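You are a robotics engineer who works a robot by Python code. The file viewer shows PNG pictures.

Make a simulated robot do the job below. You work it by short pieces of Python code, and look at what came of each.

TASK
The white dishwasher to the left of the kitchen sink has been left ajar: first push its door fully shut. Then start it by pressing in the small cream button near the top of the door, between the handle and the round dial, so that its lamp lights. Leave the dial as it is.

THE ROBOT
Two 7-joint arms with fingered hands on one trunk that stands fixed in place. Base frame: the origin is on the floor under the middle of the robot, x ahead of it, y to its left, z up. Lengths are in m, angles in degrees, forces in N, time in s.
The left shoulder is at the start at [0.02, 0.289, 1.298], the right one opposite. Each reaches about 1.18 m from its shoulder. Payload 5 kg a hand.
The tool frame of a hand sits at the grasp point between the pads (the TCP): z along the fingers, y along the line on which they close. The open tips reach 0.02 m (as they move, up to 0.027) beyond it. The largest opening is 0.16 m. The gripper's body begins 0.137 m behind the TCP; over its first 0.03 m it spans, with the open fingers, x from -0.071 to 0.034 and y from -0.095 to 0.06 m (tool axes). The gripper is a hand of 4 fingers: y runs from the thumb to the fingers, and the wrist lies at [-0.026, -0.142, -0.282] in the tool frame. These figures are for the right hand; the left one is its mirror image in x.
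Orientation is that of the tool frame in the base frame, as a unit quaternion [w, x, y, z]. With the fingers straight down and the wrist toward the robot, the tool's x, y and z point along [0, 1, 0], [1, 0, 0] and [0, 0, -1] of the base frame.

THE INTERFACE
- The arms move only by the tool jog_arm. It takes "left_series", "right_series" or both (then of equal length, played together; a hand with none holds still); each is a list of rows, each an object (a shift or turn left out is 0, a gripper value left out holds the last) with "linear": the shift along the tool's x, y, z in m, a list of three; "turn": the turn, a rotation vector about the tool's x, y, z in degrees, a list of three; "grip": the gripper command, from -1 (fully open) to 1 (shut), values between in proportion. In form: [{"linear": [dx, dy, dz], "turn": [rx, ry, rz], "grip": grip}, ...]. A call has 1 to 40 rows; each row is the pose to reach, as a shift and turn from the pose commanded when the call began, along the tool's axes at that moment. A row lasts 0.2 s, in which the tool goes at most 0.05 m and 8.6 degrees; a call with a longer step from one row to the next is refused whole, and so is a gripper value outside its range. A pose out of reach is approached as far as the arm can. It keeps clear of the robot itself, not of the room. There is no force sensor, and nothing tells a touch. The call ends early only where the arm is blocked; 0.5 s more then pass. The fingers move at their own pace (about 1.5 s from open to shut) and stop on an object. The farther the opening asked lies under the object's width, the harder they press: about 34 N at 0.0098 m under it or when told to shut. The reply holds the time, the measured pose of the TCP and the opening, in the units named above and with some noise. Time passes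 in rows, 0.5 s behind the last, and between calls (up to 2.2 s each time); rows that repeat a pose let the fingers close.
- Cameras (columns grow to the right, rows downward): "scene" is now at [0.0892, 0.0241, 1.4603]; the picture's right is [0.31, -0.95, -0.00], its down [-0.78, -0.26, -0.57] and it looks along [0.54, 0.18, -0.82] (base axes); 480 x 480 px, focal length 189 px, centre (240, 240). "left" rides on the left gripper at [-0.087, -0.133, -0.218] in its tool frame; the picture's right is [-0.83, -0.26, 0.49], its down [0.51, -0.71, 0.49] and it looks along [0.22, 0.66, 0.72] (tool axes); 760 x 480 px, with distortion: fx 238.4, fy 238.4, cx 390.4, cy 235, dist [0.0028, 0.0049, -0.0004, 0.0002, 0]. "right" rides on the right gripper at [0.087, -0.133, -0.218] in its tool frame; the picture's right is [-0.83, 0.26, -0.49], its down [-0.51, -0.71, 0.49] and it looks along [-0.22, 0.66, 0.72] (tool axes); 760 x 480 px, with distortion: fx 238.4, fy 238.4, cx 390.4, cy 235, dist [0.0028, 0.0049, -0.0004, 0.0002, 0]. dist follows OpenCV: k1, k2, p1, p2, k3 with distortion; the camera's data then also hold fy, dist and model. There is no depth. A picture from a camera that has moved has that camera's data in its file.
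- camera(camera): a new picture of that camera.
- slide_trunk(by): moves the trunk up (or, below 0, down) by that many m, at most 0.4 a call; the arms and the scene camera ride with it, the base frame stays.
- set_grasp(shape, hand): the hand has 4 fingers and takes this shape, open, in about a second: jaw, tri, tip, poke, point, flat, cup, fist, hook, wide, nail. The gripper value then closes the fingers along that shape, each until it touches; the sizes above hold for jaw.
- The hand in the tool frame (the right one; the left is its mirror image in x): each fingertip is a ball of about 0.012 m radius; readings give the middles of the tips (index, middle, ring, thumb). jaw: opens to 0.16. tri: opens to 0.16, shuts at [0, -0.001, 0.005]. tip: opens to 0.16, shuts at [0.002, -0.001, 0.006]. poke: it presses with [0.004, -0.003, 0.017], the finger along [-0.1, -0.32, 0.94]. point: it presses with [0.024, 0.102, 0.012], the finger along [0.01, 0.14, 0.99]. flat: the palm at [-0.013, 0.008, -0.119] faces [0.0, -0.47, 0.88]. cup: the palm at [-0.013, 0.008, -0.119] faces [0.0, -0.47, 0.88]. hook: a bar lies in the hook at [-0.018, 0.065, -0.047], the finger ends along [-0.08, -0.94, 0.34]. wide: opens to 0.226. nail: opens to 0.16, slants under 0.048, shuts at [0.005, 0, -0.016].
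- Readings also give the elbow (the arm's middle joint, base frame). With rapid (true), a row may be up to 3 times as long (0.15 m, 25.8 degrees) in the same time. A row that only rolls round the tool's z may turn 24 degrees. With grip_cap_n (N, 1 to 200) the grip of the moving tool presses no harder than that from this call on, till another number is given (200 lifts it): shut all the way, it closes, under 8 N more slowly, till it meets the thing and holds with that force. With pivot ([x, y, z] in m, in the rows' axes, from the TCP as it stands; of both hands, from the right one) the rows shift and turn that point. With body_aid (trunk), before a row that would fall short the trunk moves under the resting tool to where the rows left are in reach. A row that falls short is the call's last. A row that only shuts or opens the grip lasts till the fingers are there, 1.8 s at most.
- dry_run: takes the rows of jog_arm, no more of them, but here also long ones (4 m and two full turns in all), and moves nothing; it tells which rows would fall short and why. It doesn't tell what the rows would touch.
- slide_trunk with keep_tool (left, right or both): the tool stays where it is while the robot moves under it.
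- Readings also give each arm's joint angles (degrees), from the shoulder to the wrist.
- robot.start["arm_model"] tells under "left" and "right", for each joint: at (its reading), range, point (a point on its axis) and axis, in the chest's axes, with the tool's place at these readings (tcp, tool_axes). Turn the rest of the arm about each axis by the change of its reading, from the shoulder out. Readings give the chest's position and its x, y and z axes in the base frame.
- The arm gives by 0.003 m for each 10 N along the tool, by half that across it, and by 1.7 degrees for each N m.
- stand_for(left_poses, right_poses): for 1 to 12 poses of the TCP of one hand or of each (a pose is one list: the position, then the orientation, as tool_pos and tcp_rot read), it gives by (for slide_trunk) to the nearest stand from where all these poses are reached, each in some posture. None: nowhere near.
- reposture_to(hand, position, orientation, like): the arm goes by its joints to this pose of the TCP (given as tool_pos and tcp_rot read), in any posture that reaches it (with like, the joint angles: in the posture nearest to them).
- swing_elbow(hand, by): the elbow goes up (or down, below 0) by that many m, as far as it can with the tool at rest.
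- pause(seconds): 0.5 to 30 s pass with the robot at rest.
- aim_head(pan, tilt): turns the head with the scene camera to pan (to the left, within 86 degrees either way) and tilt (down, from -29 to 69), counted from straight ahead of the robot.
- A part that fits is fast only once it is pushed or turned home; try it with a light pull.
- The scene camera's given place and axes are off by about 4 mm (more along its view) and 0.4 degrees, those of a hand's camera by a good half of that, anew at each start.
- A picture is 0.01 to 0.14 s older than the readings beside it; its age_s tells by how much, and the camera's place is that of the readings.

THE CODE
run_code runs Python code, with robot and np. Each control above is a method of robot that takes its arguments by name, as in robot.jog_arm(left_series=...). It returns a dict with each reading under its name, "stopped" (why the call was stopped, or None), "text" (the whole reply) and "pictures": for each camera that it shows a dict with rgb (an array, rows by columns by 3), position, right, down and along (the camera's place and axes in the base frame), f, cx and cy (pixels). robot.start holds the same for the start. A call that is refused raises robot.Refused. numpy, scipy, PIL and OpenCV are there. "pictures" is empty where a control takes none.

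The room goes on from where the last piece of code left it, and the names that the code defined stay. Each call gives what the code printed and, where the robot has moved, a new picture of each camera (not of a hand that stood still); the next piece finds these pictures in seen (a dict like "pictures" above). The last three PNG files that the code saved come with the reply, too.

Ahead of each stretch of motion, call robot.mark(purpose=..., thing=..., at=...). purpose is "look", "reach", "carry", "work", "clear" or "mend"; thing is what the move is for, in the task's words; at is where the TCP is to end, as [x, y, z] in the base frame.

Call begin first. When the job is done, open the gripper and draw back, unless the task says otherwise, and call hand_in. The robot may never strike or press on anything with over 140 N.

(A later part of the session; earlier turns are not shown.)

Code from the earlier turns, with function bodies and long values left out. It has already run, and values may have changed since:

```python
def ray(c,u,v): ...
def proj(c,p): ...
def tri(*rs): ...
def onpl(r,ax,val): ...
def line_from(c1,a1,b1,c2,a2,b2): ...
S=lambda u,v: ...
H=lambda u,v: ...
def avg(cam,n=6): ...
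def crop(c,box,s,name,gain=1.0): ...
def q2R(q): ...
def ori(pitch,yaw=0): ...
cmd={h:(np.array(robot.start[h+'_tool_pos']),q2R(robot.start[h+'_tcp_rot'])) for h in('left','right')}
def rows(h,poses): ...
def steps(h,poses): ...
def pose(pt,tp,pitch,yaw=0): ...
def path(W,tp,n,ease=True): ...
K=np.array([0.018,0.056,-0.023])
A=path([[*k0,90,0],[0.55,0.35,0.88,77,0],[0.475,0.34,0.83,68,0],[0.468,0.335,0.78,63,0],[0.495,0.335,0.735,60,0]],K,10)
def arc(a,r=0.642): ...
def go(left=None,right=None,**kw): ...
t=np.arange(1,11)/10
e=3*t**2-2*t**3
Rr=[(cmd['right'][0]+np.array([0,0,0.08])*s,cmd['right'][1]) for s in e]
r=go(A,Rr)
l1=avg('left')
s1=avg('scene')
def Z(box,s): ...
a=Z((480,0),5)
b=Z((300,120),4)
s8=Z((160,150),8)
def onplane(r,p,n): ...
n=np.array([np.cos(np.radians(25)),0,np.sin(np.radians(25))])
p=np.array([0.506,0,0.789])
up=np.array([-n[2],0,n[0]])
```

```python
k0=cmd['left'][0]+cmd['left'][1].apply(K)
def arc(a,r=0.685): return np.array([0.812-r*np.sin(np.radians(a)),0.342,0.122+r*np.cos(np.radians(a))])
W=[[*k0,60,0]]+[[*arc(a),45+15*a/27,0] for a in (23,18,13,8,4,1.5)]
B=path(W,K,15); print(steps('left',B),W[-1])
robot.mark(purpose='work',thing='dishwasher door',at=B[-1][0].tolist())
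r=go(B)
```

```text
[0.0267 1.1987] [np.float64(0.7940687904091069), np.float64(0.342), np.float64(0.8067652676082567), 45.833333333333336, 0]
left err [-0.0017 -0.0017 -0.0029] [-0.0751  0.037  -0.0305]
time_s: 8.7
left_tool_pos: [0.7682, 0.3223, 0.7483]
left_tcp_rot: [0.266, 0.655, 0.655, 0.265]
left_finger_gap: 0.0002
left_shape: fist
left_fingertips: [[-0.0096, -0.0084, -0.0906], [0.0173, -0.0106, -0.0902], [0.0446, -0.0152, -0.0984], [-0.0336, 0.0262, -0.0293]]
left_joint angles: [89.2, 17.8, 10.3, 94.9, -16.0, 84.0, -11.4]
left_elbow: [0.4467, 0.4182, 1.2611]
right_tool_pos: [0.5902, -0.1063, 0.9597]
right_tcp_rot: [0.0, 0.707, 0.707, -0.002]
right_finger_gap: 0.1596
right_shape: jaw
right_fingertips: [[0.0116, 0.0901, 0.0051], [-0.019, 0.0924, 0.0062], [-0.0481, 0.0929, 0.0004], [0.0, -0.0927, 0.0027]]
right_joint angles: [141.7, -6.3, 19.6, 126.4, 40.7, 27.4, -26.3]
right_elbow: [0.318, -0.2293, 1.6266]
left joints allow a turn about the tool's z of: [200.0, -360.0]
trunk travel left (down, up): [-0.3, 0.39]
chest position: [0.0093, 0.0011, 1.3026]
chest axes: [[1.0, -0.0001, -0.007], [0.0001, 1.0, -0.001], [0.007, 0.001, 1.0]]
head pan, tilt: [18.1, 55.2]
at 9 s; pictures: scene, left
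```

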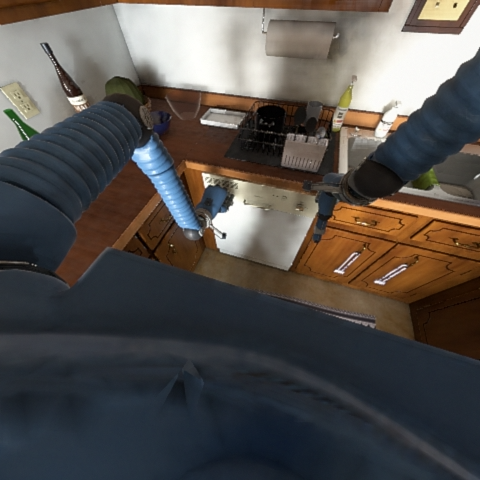

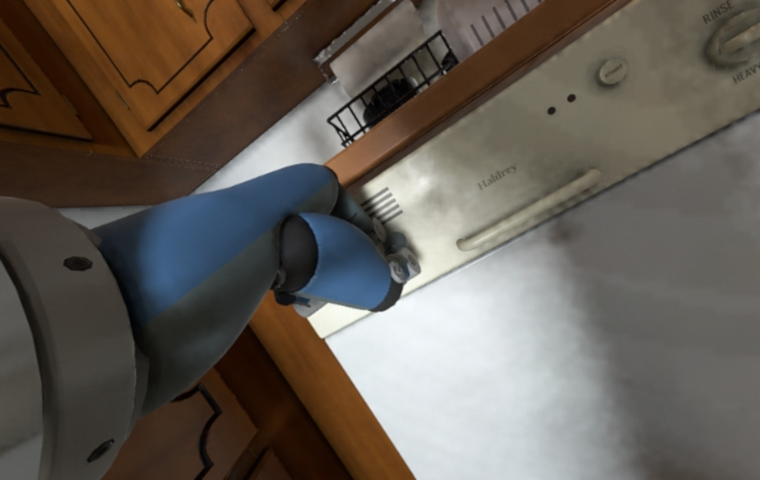

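```python
l2=avg('left');s2=avg('scene');r2=avg('right')
crop(l2,(440,0,760,260),4,'l.png',1.3)
crop(r2,(80,0,440,330),4,'r.png',1.3)
crop(s2,(180,150,340,290),8,'s.png')
```

```text
at 9 s; pictures: l.png, r.png, s.png
```

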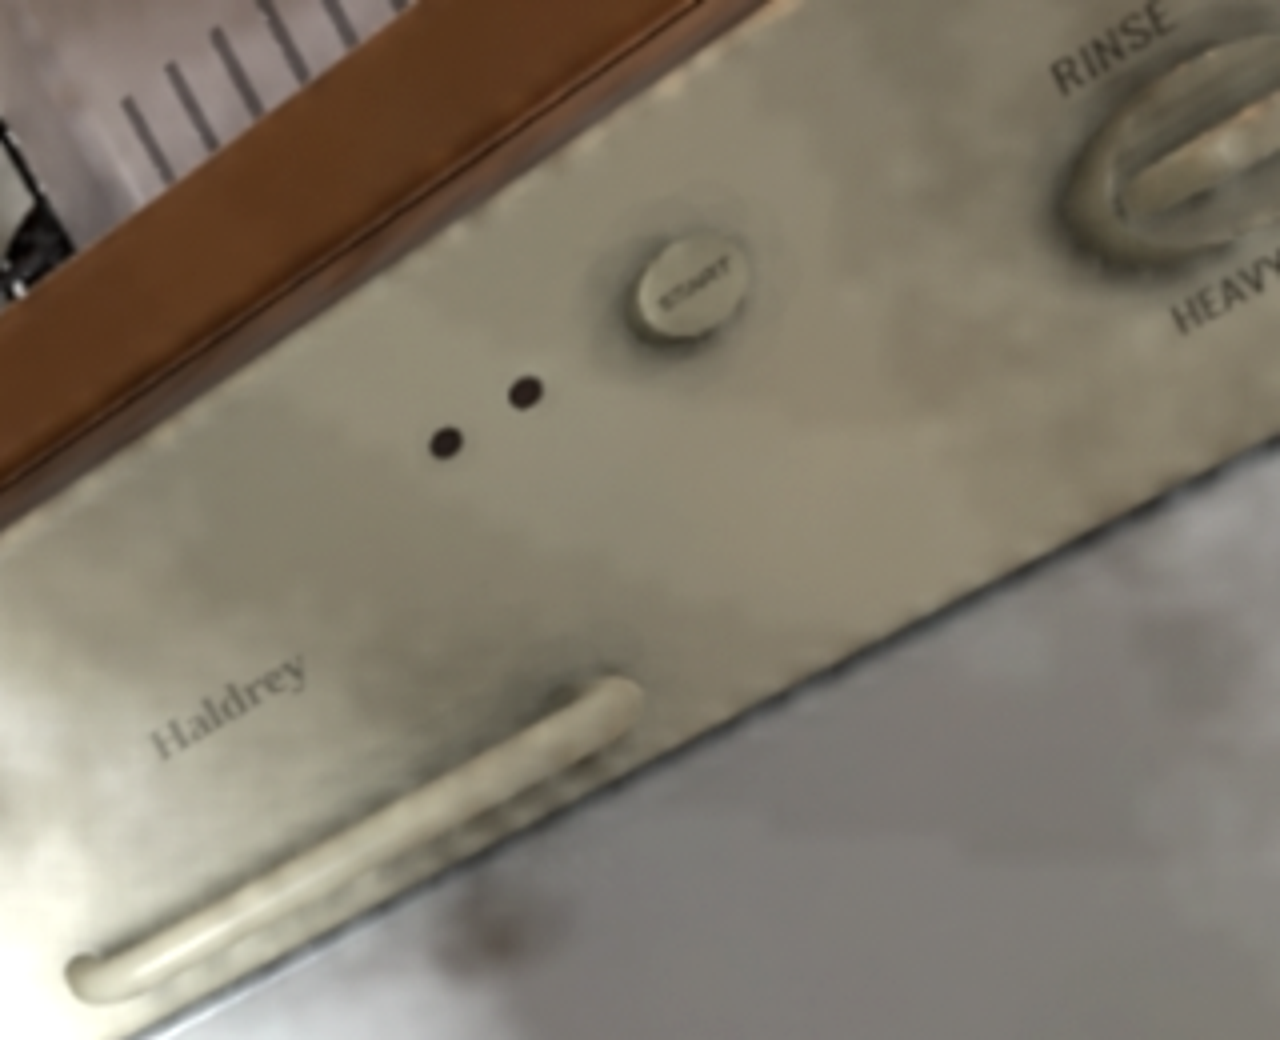

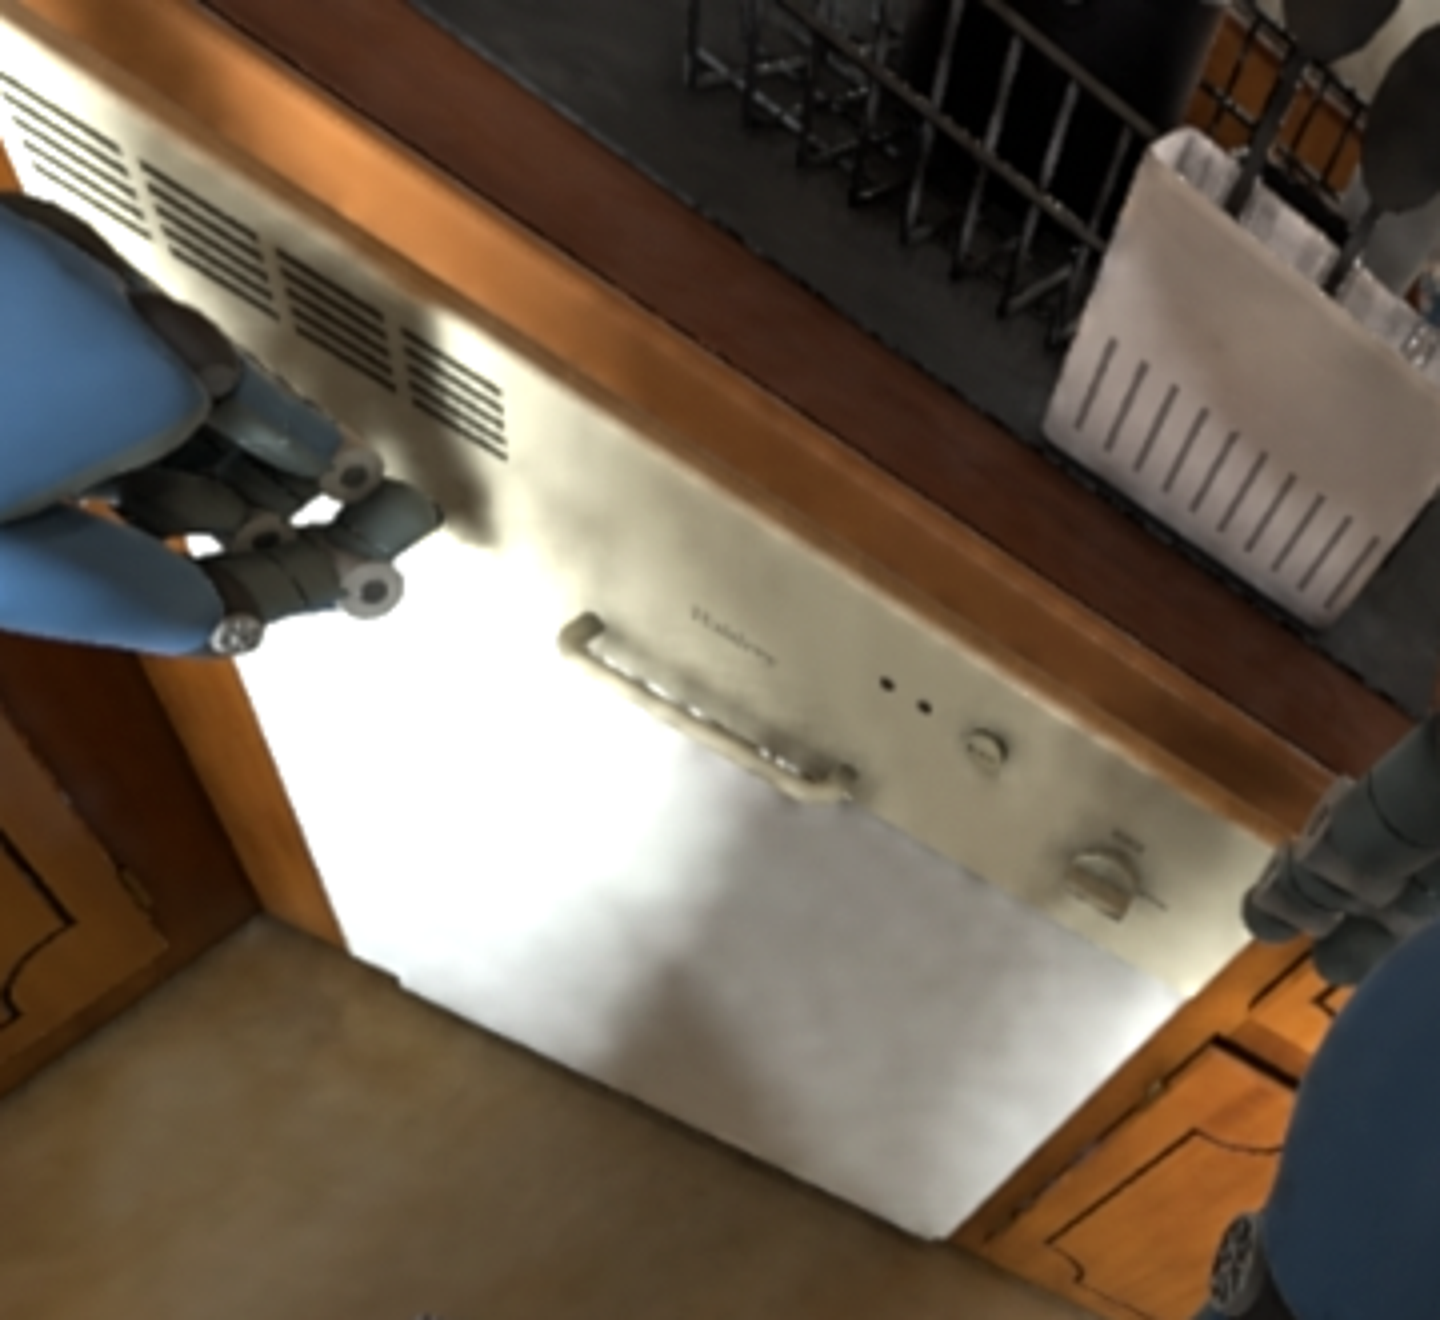

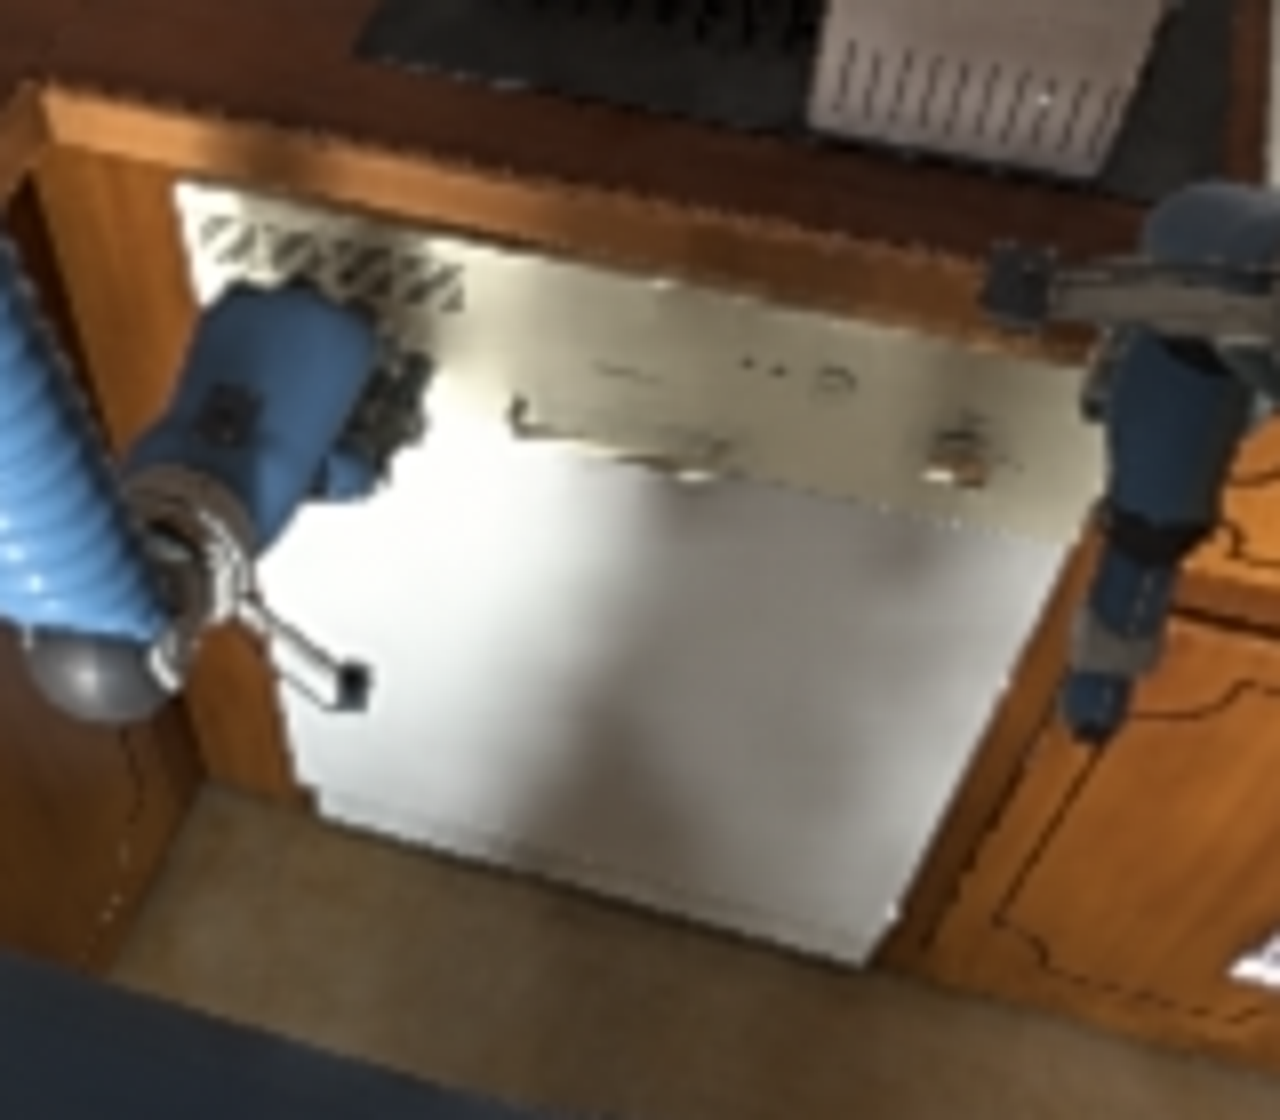

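```python
a=Z((440,0),4);b=Z((80,0),4);s8=Z((180,150),8)
for nm,l,r_,s in [('lamp1',(446,442),(887,684),(749,363)),('lamp2',(525,392),(924,707),(779,371)),('btn',(694,286),(984,753),(835,384)),('H',(155,748),(694,613),None),('y',(303,668),(772,664),None)]:
    rs=[ray(l2,*a(*l)),ray(r2,*b(*r_))]
    print(nm,tri(*rs), tri(*rs,ray(s2,*s8(*s))) if s else '')
print('vent top',tri(ray(l2,387.5,188),ray(r2,*b(500,391))),'vent bot',tri(ray(l2,402,211),ray(r2,*b(507,459))))
print('top edge',line_from(l2,a(0,530),a(770,0),r2,b(440,310),b(1260,848)))
print('panel bot',line_from(l2,a(140,1035),a(1280,435),r2,b(870,815),b(1188,995)))
print('counter bot',line_from(l2,a(0,490),a(700,0),r2,b(300,195),b(1290,835)))
print('counter top',line_from(l2,a(0,315),a(420,0),r2,b(200,0),b(1340,775)))
print('door bot R',onpl(ray(r2,*b(925,1238)),1,-0.137),onpl(ray(r2,*b(352,955)),1,0.459))
```

```text
lamp1 (array([0.807 , 0.086 , 0.8186]), [0.0005, 0.0005]) (array([0.8086, 0.0873, 0.8198]), [0.0027, 0.0018, 0.0044])
lamp2 (array([0.8068, 0.066 , 0.8186]), [0.0005, 0.0005]) (array([0.8079, 0.0678, 0.8197]), [0.0028, 0.0018, 0.0046])
btn (array([0.8015, 0.0303, 0.8184]), [0.0007, 0.0007]) (array([0.8034, 0.0323, 0.8203]), [0.0041, 0.0026, 0.0067])
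H (array([0.8083, 0.1829, 0.789 ]), [0.0001, 0.0001]) 
y (array([0.8067, 0.141 , 0.7876]), [0.0007, 0.0007]) 
vent top (array([0.8096, 0.2725, 0.8442]), [0.0002, 0.0002]) vent bot (array([0.8092, 0.272 , 0.8113]), [0.0, 0.0])
top edge ([array([0.808 , 0.1892, 0.8642]), array([ 0.8049, -0.008 ,  0.8635])], np.float64(52.51836555000588))
panel bot ([array([0.8073, 0.2273, 0.7177]), array([ 0.8122, -0.0575,  0.7172])], np.float64(34.3868382327407))
counter bot ([array([0.8111, 0.1833, 0.8739]), array([ 0.8113, -0.0024,  0.874 ])], np.float64(52.753677338780925))
counter top ([array([0.8195, 0.1586, 0.9156]), array([0.8191, 0.0393, 0.9156])], np.float64(55.12360851248147))
door bot R [ 0.8716 -0.137  -0.0572] [0.8099 0.459  0.1469]
at 9 s; pictures: none, as the robot has not moved
```

```python
print('PIP',tri(ray(l2,380,232),ray(r2,*b(352,473))))
def blob(c,uv,w=5):
    u,v=int(round(uv[0])),int(round(uv[1])); g=c['rgb'][v-w:v+w+1,u-w:u+w+1].astype(float).mean(2)
    m=np.clip(np.median(g)-g-0.25*(np.median(g)-g.min()),0,None); yy,xx=np.mgrid[-w:w+1,-w:w+1]
    return np.array([u+(m*xx).sum()/m.sum(),v+(m*yy).sum()/m.sum()])
print(blob(r2,b(887,684),4),blob(r2,b(924,707),4))
p0,r0=cmd['left']
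D=[(p0+np.array([d,0,0]),r0) for d in (0.005,0.010,0.014,0.017)]
robot.mark(purpose='work',thing='dishwasher door',at=D[-1][0].tolist())
r=go(D)
r3=avg('right'); print(blob(r3,b(887,684),4),blob(r3,b(924,707),4))
crop(r3,(80,0,440,330),4,'r.png',1.3)
```

```text
PIP (array([0.7609, 0.2979, 0.8055]), [0.001, 0.001])
[301.2545 170.5916] [310.6847 176.299 ]
left err [-0.0012 -0.0004 -0.0014] [-0.1197 -0.0077 -0.136 ]
time_s: 9.9
left_tool_pos: [0.7857, 0.3236, 0.7498]
left_tcp_rot: [0.267, 0.656, 0.655, 0.265]
left_finger_gap: 0.0002
left_shape: fist
left_fingertips: [[-0.0096, -0.0084, -0.0906], [0.0173, -0.0106, -0.0902], [0.0446, -0.0152, -0.0984], [-0.0348, 0.0261, -0.0289]]
left_joint angles: [89.3, 17.4, 10.6, 92.6, -15.7, 81.8, -10.9]
left_elbow: [0.4486, 0.4186, 1.2595]
right_tool_pos: [0.5903, -0.1062, 0.9597]
right_tcp_rot: [0.0, 0.707, 0.707, -0.002]
right_finger_gap: 0.1596
right_shape: jaw
right_fingertips: [[0.0116, 0.0901, 0.0051], [-0.019, 0.0924, 0.0062], [-0.0481, 0.0929, 0.0004], [0.0, -0.0927, 0.0027]]
right_joint angles: [141.7, -6.3, 19.6, 126.4, 40.7, 27.4, -26.3]
right_elbow: [0.318, -0.2293, 1.6266]
left joints allow a turn about the tool's z of: [210.0, -360.0]
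trunk travel left (down, up): [-0.3, 0.39]
chest position: [0.0094, 0.0011, 1.3026]
chest axes: [[1.0, 0.0, -0.0071], [0.0, 1.0, -0.001], [0.0071, 0.001, 1.0]]
head pan, tilt: [18.1, 55.2]
[301.3114 170.6031] [310.7621 176.3524]
at 10 s; pictures: scene, left, r.png
```

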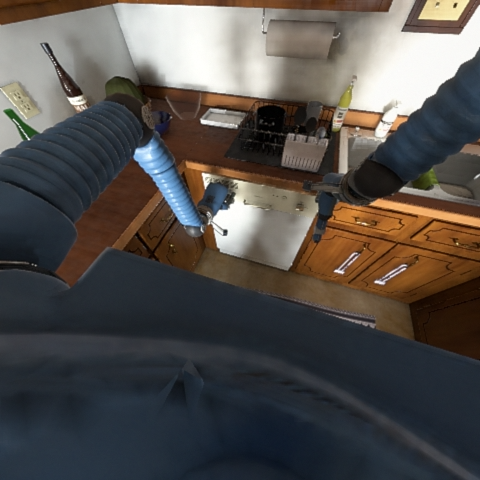

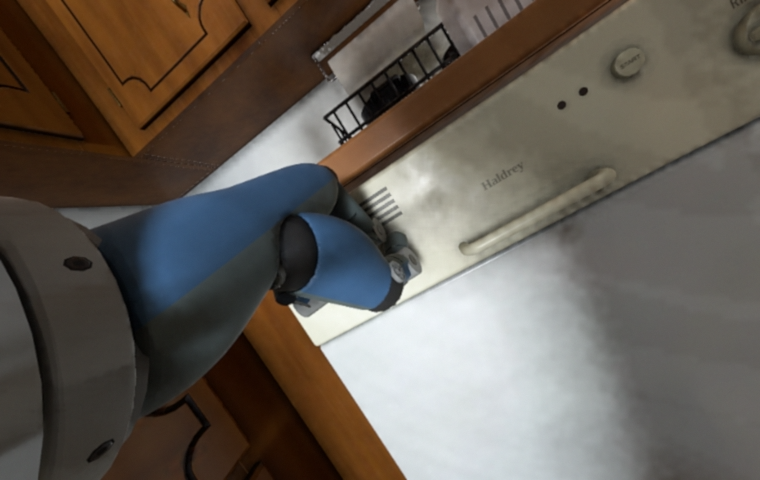

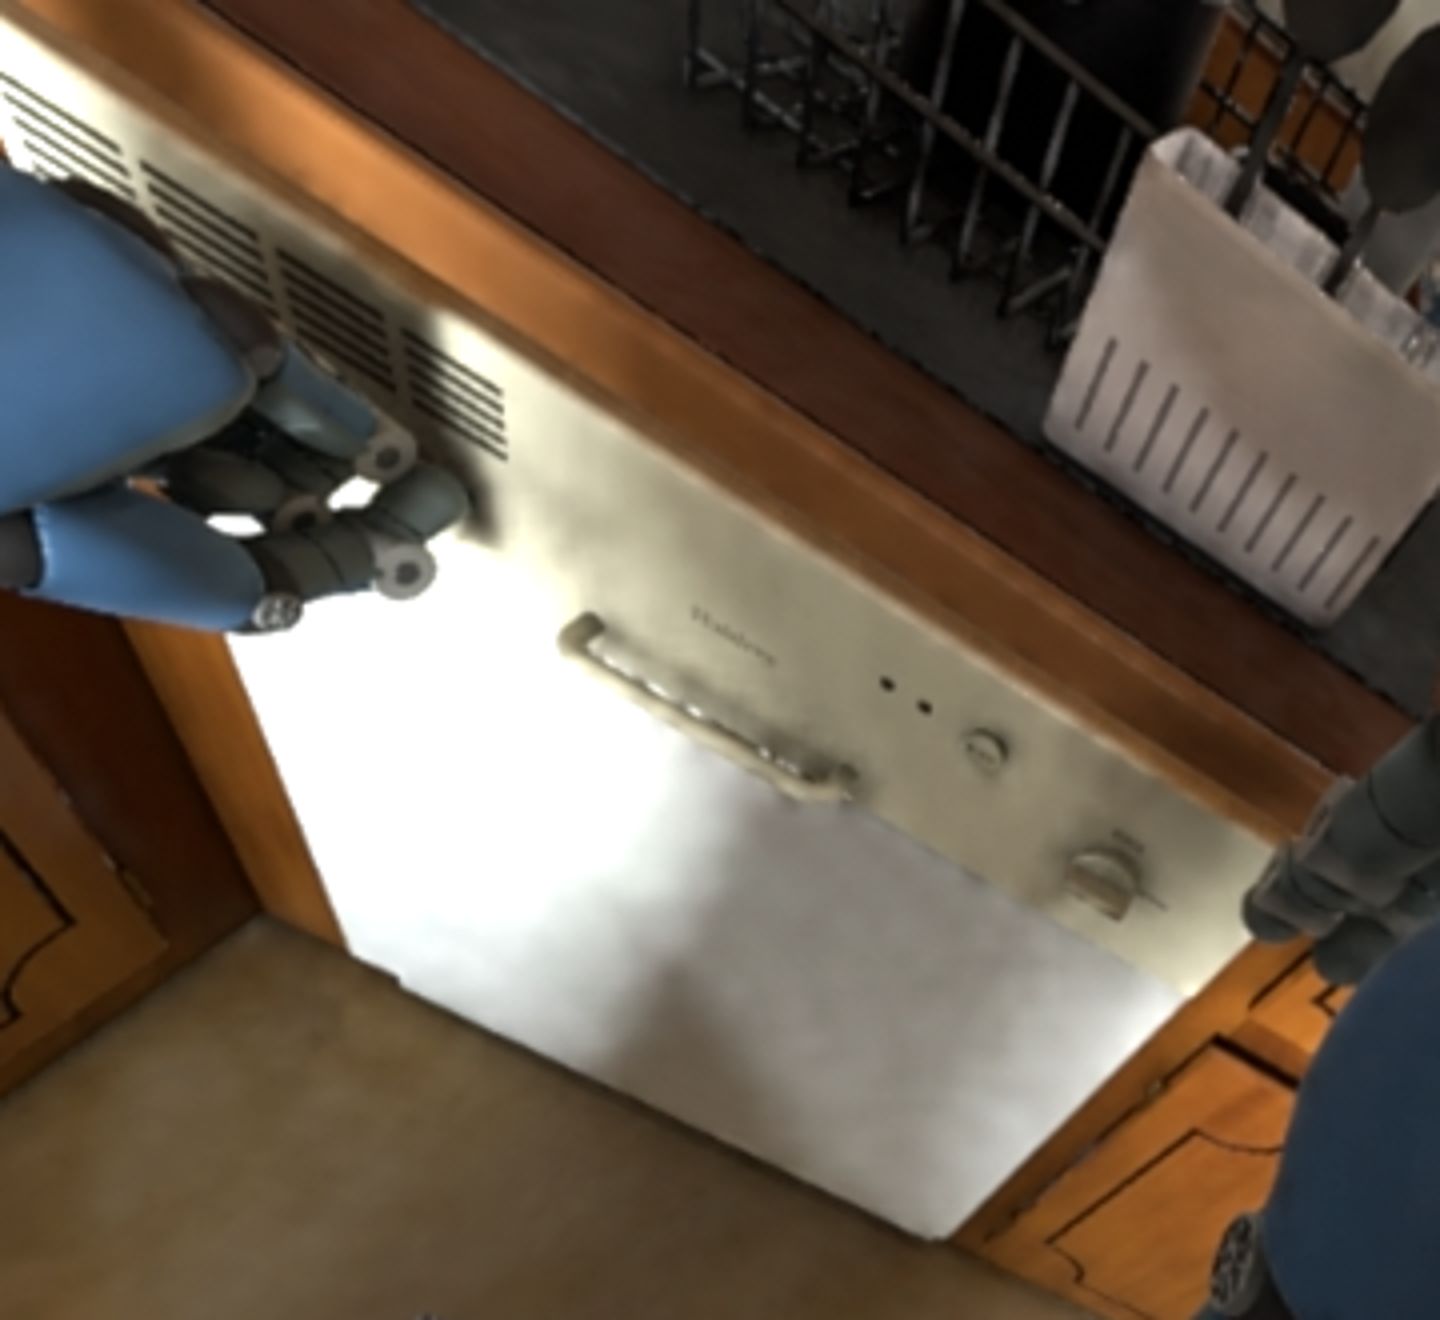

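```python
p0,r0=cmd['left']
D=[(p0+np.array([d,0,0]),r0) for d in (0.007,0.013,0.018,0.022)]
robot.mark(purpose='work',thing='dishwasher door',at=D[-1][0].tolist())
r=go(D)
r3=avg('right'); print(blob(r3,b(887,684),4),blob(r3,b(924,707),4))
crop(r3,(80,0,440,330),4,'r.png',1.3)
```

```text
left err [-0.0152 -0.0023 -0.0027] [-0.1721 -1.4533 -1.732 ]
time_s: 11.3
left_tool_pos: [0.7937, 0.3217, 0.7485]
left_tcp_rot: [0.279, 0.661, 0.642, 0.269]
left_finger_gap: 0.0002
left_shape: fist
left_fingertips: [[-0.0096, -0.0084, -0.0906], [0.0173, -0.0106, -0.0902], [0.0446, -0.0152, -0.0984], [-0.0335, 0.0256, -0.0312]]
left_joint angles: [88.0, 17.1, 10.1, 89.7, -17.8, 81.4, -9.6]
left_elbow: [0.4464, 0.4181, 1.25]
right_tool_pos: [0.5899, -0.1064, 0.9599]
right_tcp_rot: [0.0, 0.707, 0.707, -0.002]
right_finger_gap: 0.1596
right_shape: jaw
right_fingertips: [[0.0116, 0.0901, 0.0051], [-0.019, 0.0924, 0.0062], [-0.0481, 0.0929, 0.0004], [0.0, -0.0927, 0.0027]]
right_joint angles: [141.4, -6.3, 19.4, 126.1, 40.7, 27.1, -26.4]
right_elbow: [0.3249, -0.2307, 1.626]
left joints allow a turn about the tool's z of: [210.0, -360.0]
trunk travel left (down, up): [-0.3, 0.39]
chest position: [0.0063, 0.0014, 1.3045]
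chest axes: [[1.0, 0.0005, -0.0046], [-0.0005, 1.0, -0.0015], [0.0046, 0.0015, 1.0]]
head pan, tilt: [18.1, 55.2]
[301.3038 170.4327] [310.7262 176.1956]
at 11 s; pictures: scene, left, r.png
```

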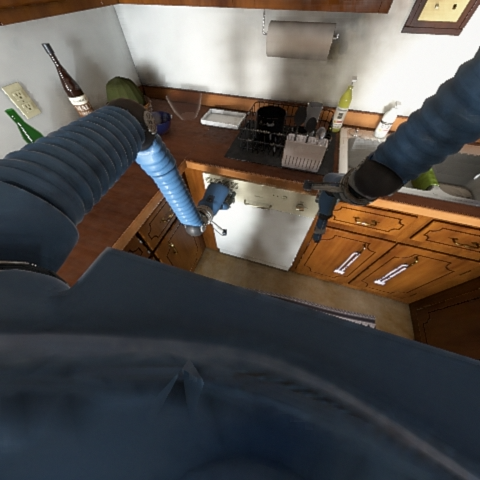

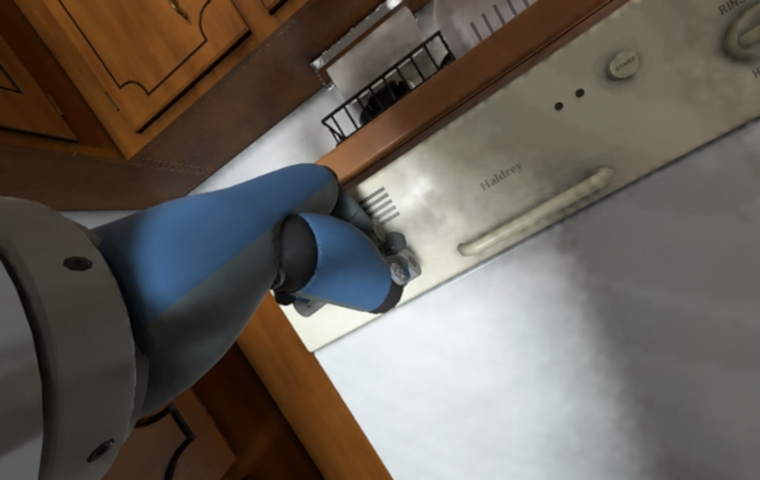

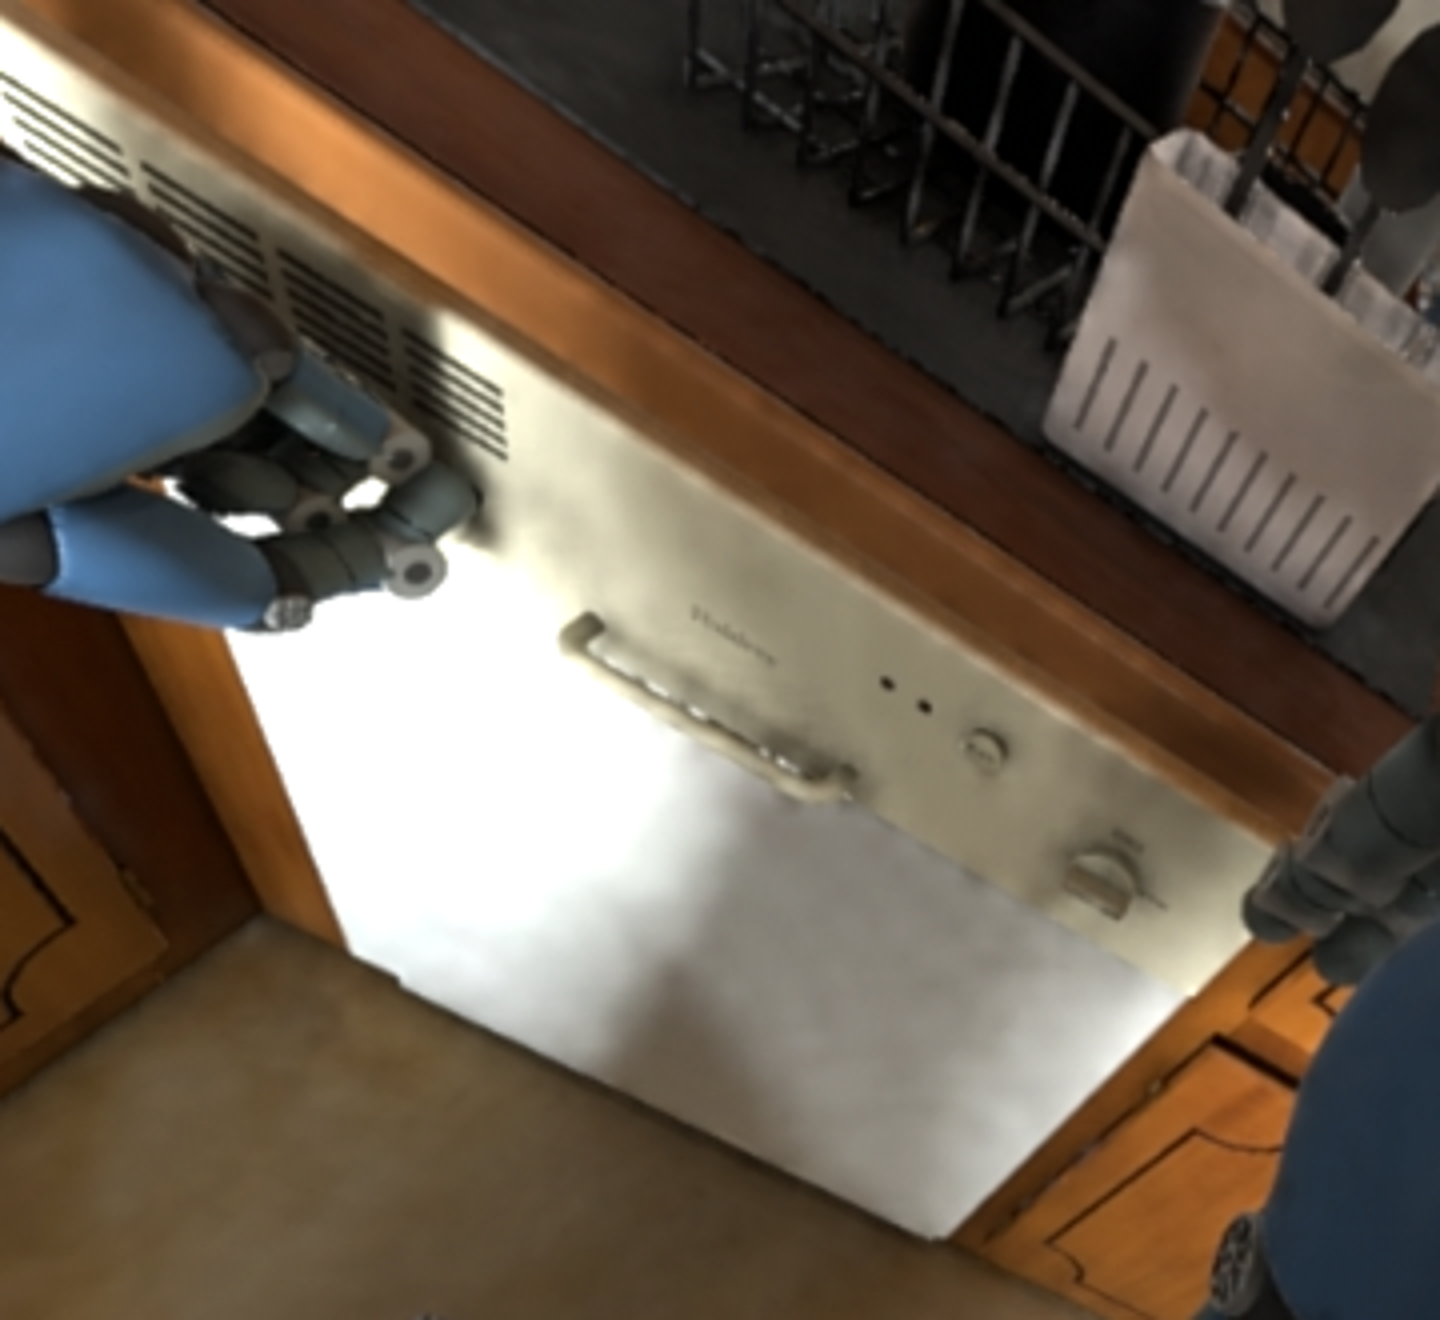

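```python
Tc=np.array([-0.024,0.100,0.0])
t0=cmd['left'][0]+cmd['left'][1].apply(Tc); print(t0)
E=path([[*t0,45.83,0],[0.822,0.293,0.821,44,0],[0.778,0.22,0.82,39,0],[0.762,0.11,0.82,33,0],[0.76,0.031,0.82,30,0]],Tc,12)
print(steps('left',E)); print(robot.dry_run(left_series=rows('left',E))['text'])
robot.mark(purpose='reach',thing='small cream start button',at=E[-1][0].tolist())
r=go(E)
r=robot.set_grasp(shape='point',hand='left'); print(r['text'])
l4=avg('left');r4=avg('right')
crop(l4,(300,130,520,310),6,'l.png',1.3)
crop(r4,(200,100,400,260),7,'r.png',1.3)
```

```text
[0.8807 0.3    0.8209]
[0.0373 2.1347]
every row is in reach
left fingertips at the last pose, as now bent (base frame): [[0.627, 0.044, 0.771], [0.625, 0.071, 0.768], [0.616, 0.099, 0.769], [0.694, 0.021, 0.77]]
left err [-0.0038 -0.0019 -0.0021] [0.0593 0.1285 0.2213]
time_s: 14.2
left_tool_pos: [0.7062, 0.0531, 0.7313]
left_tcp_rot: [0.352, 0.612, 0.614, 0.354]
left_finger_gap: 0.0002
left_shape: fist
left_fingertips: [[-0.0096, -0.0084, -0.0906], [0.0173, -0.0106, -0.0902], [0.0446, -0.0152, -0.0984], [-0.0345, 0.0249, -0.029]]
left_joint angles: [70.9, -3.2, 24.4, 82.2, -8.1, 107.6, -25.9]
left_elbow: [0.4325, 0.25, 1.1271]
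right_tool_pos: [0.5894, -0.1082, 0.9592]
right_tcp_rot: [0.0, 0.707, 0.707, -0.001]
right_finger_gap: 0.1596
right_shape: jaw
right_fingertips: [[0.0116, 0.0901, 0.0051], [-0.019, 0.0924, 0.0062], [-0.0481, 0.0929, 0.0004], [0.0, -0.0927, 0.0027]]
right_joint angles: [141.7, -6.4, 19.6, 126.4, 40.8, 27.3, -26.3]
right_elbow: [0.3193, -0.229, 1.6269]
left joints allow a turn about the tool's z of: [160.0, -110.0]
trunk travel left (down, up): [-0.3, 0.39]
chest position: [0.0091, -0.0007, 1.3018]
chest axes: [[1.0, 0.0001, -0.0067], [-0.0001, 1.0, 0.0002], [0.0067, -0.0002, 1.0]]
head pan, tilt: [18.1, 55.2]
time_s: 15.8
left_tool_pos: [0.706, 0.0534, 0.7312]
left_tcp_rot: [0.352, 0.613, 0.614, 0.352]
left_finger_gap: 0.0002
left_shape: point
left_fingertips: [[-0.0242, 0.1011, -0.0006], [0.0167, -0.0121, -0.0867], [0.0445, -0.0172, -0.0898], [-0.0304, 0.0512, -0.042]]
left_joint angles: [71.1, -3.0, 24.4, 82.5, -8.2, 107.4, -25.8]
left_elbow: [0.4326, 0.2512, 1.124]
right_tool_pos: [0.5893, -0.1082, 0.9592]
right_tcp_rot: [0.0, 0.707, 0.707, -0.001]
right_finger_gap: 0.1596
right_shape: jaw
right_fingertips: [[0.0116, 0.0901, 0.0051], [-0.019, 0.0924, 0.0062], [-0.0481, 0.0929, 0.0004], [0.0, -0.0927, 0.0027]]
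right_joint angles: [141.7, -6.4, 19.6, 126.4, 40.8, 27.3, -26.3]
right_elbow: [0.3193, -0.229, 1.6269]
trunk travel left (down, up): [-0.3, 0.39]
chest position: [0.0091, -0.0006, 1.3018]
chest axes: [[1.0, 0.0, -0.0067], [0.0, 1.0, 0.0001], [0.0067, -0.0001, 1.0]]
head pan, tilt: [18.1, 55.2]
at 16 s; pictures: scene, left, l.png, r.png
```

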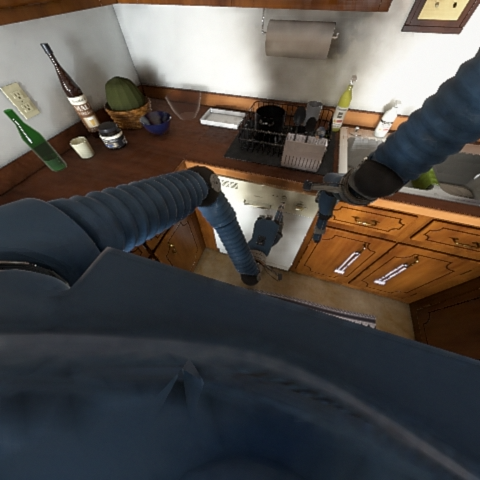

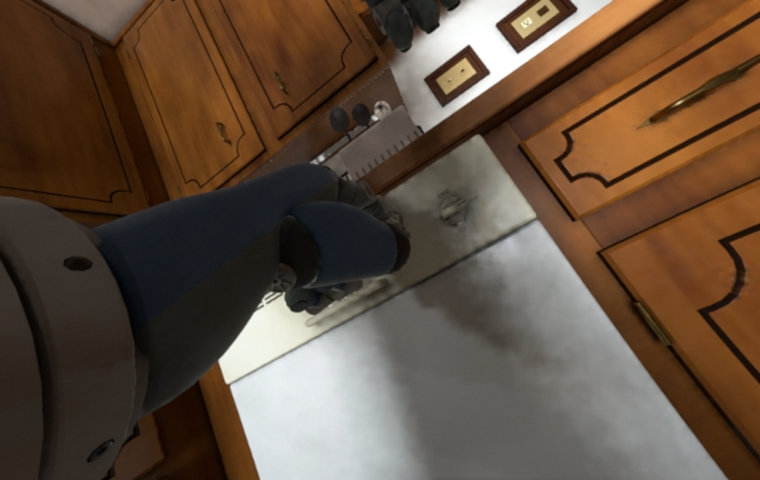

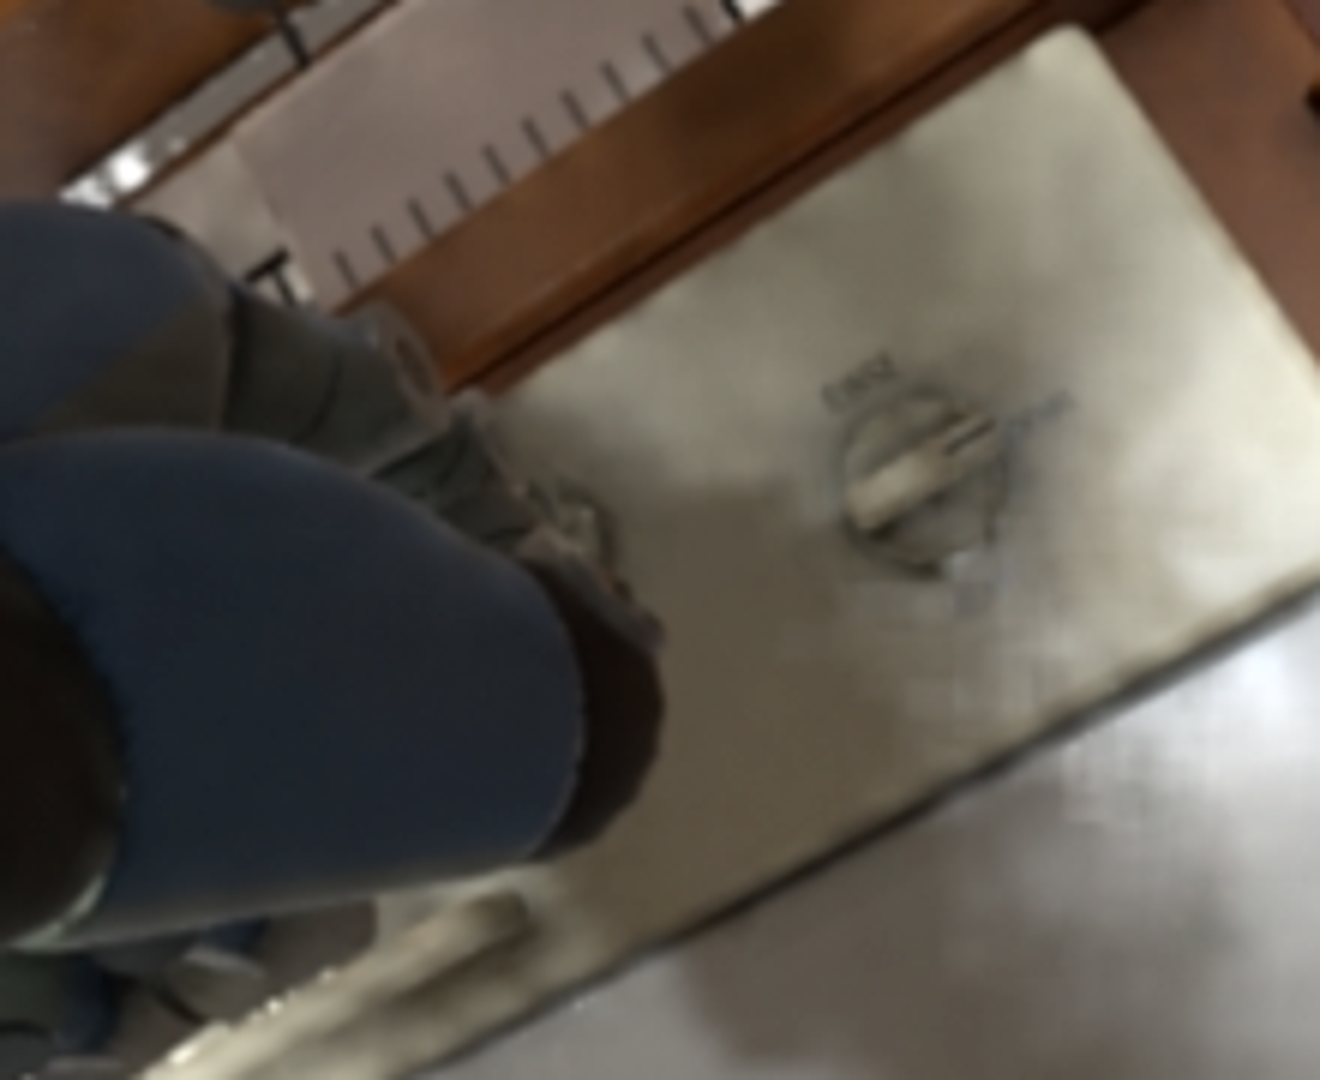

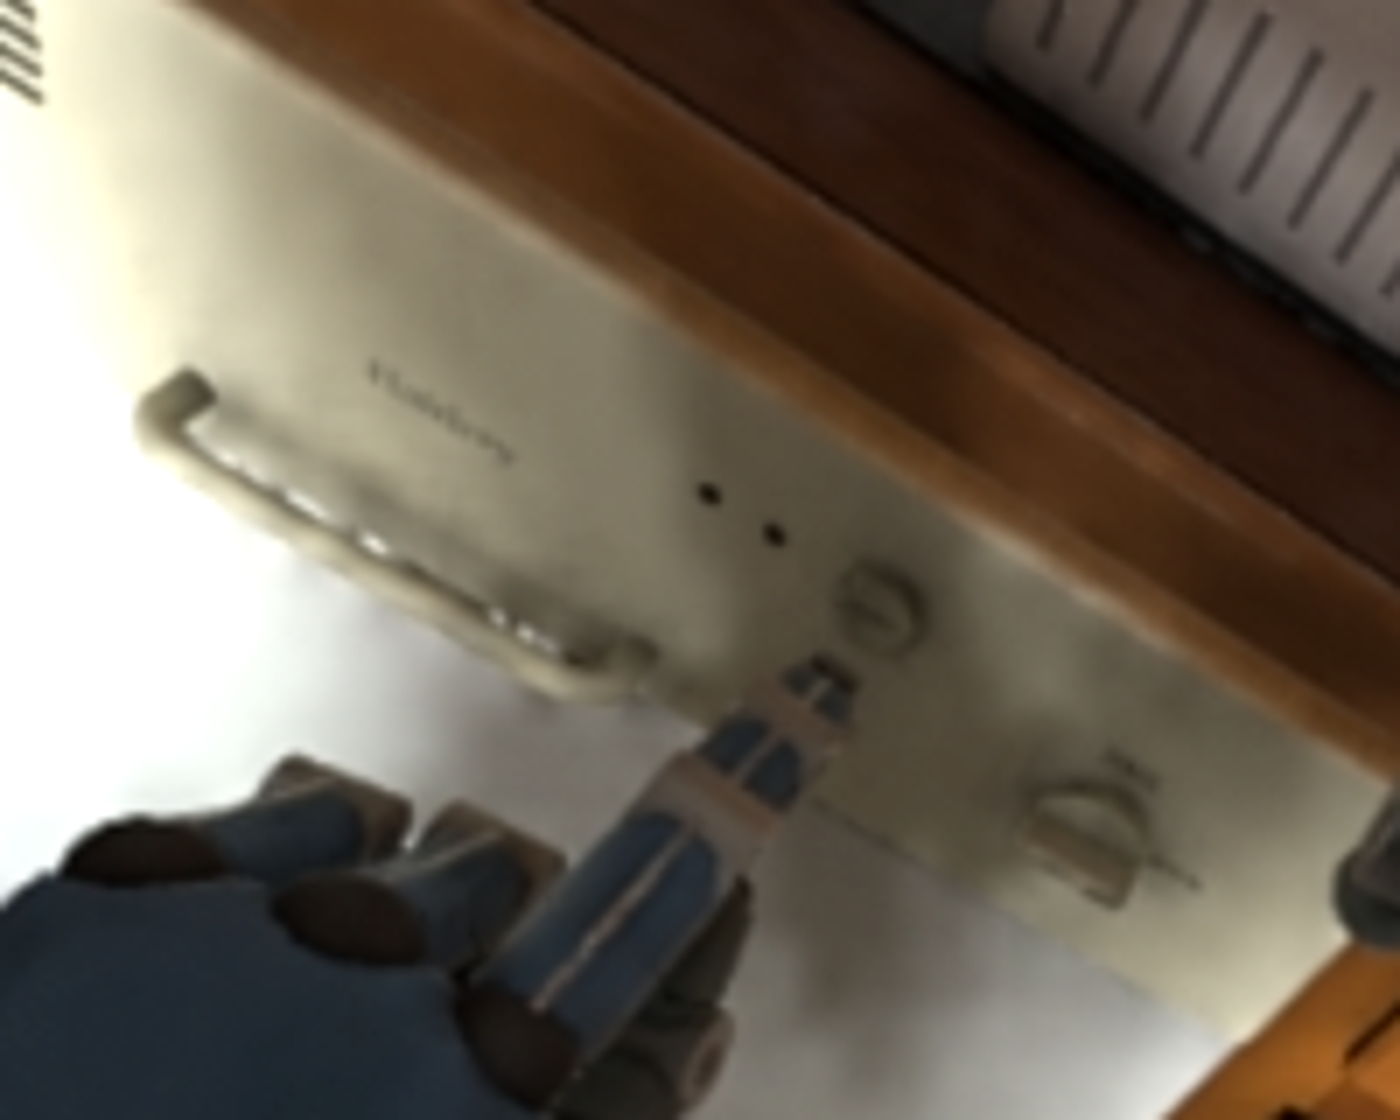

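```python
tip=np.array(r['left_tool_pos'])+q2R(r['left_tcp_rot']).apply(r['left_fingertips'][0]); print('tip',tip)
c=Z((200,100),7); d=Z((300,130),6)
btn=np.array([0.8015,0.0303,0.8184])
f=lambda uv:(np.array(uv)+0.5-[200,100])*7
g=lambda uv:(np.array(uv)+0.5-[300,130])*6
print('right cam: tip',f(proj(r4,tip)),'btn',f(proj(r4,btn)))
print('left cam: tip',g(proj(l4,tip)),'btn',g(proj(l4,btn)))
print('RINSE',tri(ray(l4,*d(860,382)),ray(r4,*c(1133,770))), tri(ray(l2,*a(1112,48)),ray(r2,*b(1128,841))))
print('PIP', tri(ray(l4,*d(418,368)),ray(r4,*c(755,855))))
print('corner',onpl(ray(l4,*d(1075,22)),0,0.808))
print(cmd['left'][0],r['left_tool_pos'])
```

```text
tip [0.7565 0.0293 0.8188]
right cam: tip [815.0698 715.1466] btn [885.1056 616.3475]
left cam: tip [504.1847 510.3945] btn [557.4639 539.0299]
RINSE (array([ 0.8067, -0.0532,  0.8127]), [0.0009, 0.0009]) (array([ 0.8063, -0.0535,  0.8134]), [0.001, 0.001])
PIP (array([0.6977, 0.0185, 0.8334]), [0.0005, 0.0005])
corner [ 0.808  -0.1405  0.8605]
[0.71   0.055  0.7334] [0.706, 0.0534, 0.7312]
at 16 s; pictures: none, as the robot has not moved
```

```python
p0,r0=cmd['left']
F=[(p0+np.array([dx,0.0005,-0.0008]),r0) for dx in (0.012,0.023,0.030,0.034,0.037,0.040)]
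robot.mark(purpose='work',thing='small cream start button',at=F[-1][0].tolist())
r=go(F)
print('tip',np.array(r['left_tool_pos'])+q2R(r['left_tcp_rot']).apply(r['left_fingertips'][0]))
r5=avg('right',3)
crop(r5,(200,100,400,260),7,'r.png',1.3)
```

```text
left err [-0.0079 -0.0024 -0.0011] [-0.2996 -1.8024 -0.4538]
time_s: 17.6
left_tool_pos: [0.7421, 0.0531, 0.7315]
left_tcp_rot: [0.366, 0.608, 0.605, 0.36]
left_finger_gap: 0.1537
left_shape: point
left_fingertips: [[-0.0235, 0.0972, 0.0007], [0.0165, -0.011, -0.0899], [0.0448, -0.015, -0.098], [-0.0287, 0.0493, -0.042]]
left_joint angles: [70.1, -3.6, 23.7, 76.0, -9.0, 103.8, -24.3]
left_elbow: [0.4287, 0.2475, 1.1184]
right_tool_pos: [0.5892, -0.1081, 0.9593]
right_tcp_rot: [0.0, 0.707, 0.707, -0.001]
right_finger_gap: 0.1596
right_shape: jaw
right_fingertips: [[0.0116, 0.0901, 0.0051], [-0.019, 0.0924, 0.0062], [-0.0481, 0.0929, 0.0004], [0.0, -0.0927, 0.0027]]
right_joint angles: [141.7, -6.4, 19.5, 126.3, 40.8, 27.1, -26.4]
right_elbow: [0.3193, -0.229, 1.6269]
left joints allow a turn about the tool's z of: [160.0, -300.0]
trunk travel left (down, up): [-0.3, 0.39]
chest position: [0.008, 0.0011, 1.3027]
chest axes: [[1.0, 0.0001, -0.0059], [-0.0001, 1.0, 0.0], [0.0059, 0.0, 1.0]]
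head pan, tilt: [18.1, 55.2]
tip [0.7885 0.0297 0.817 ]
at 18 s; pictures: scene, left, r.png
```

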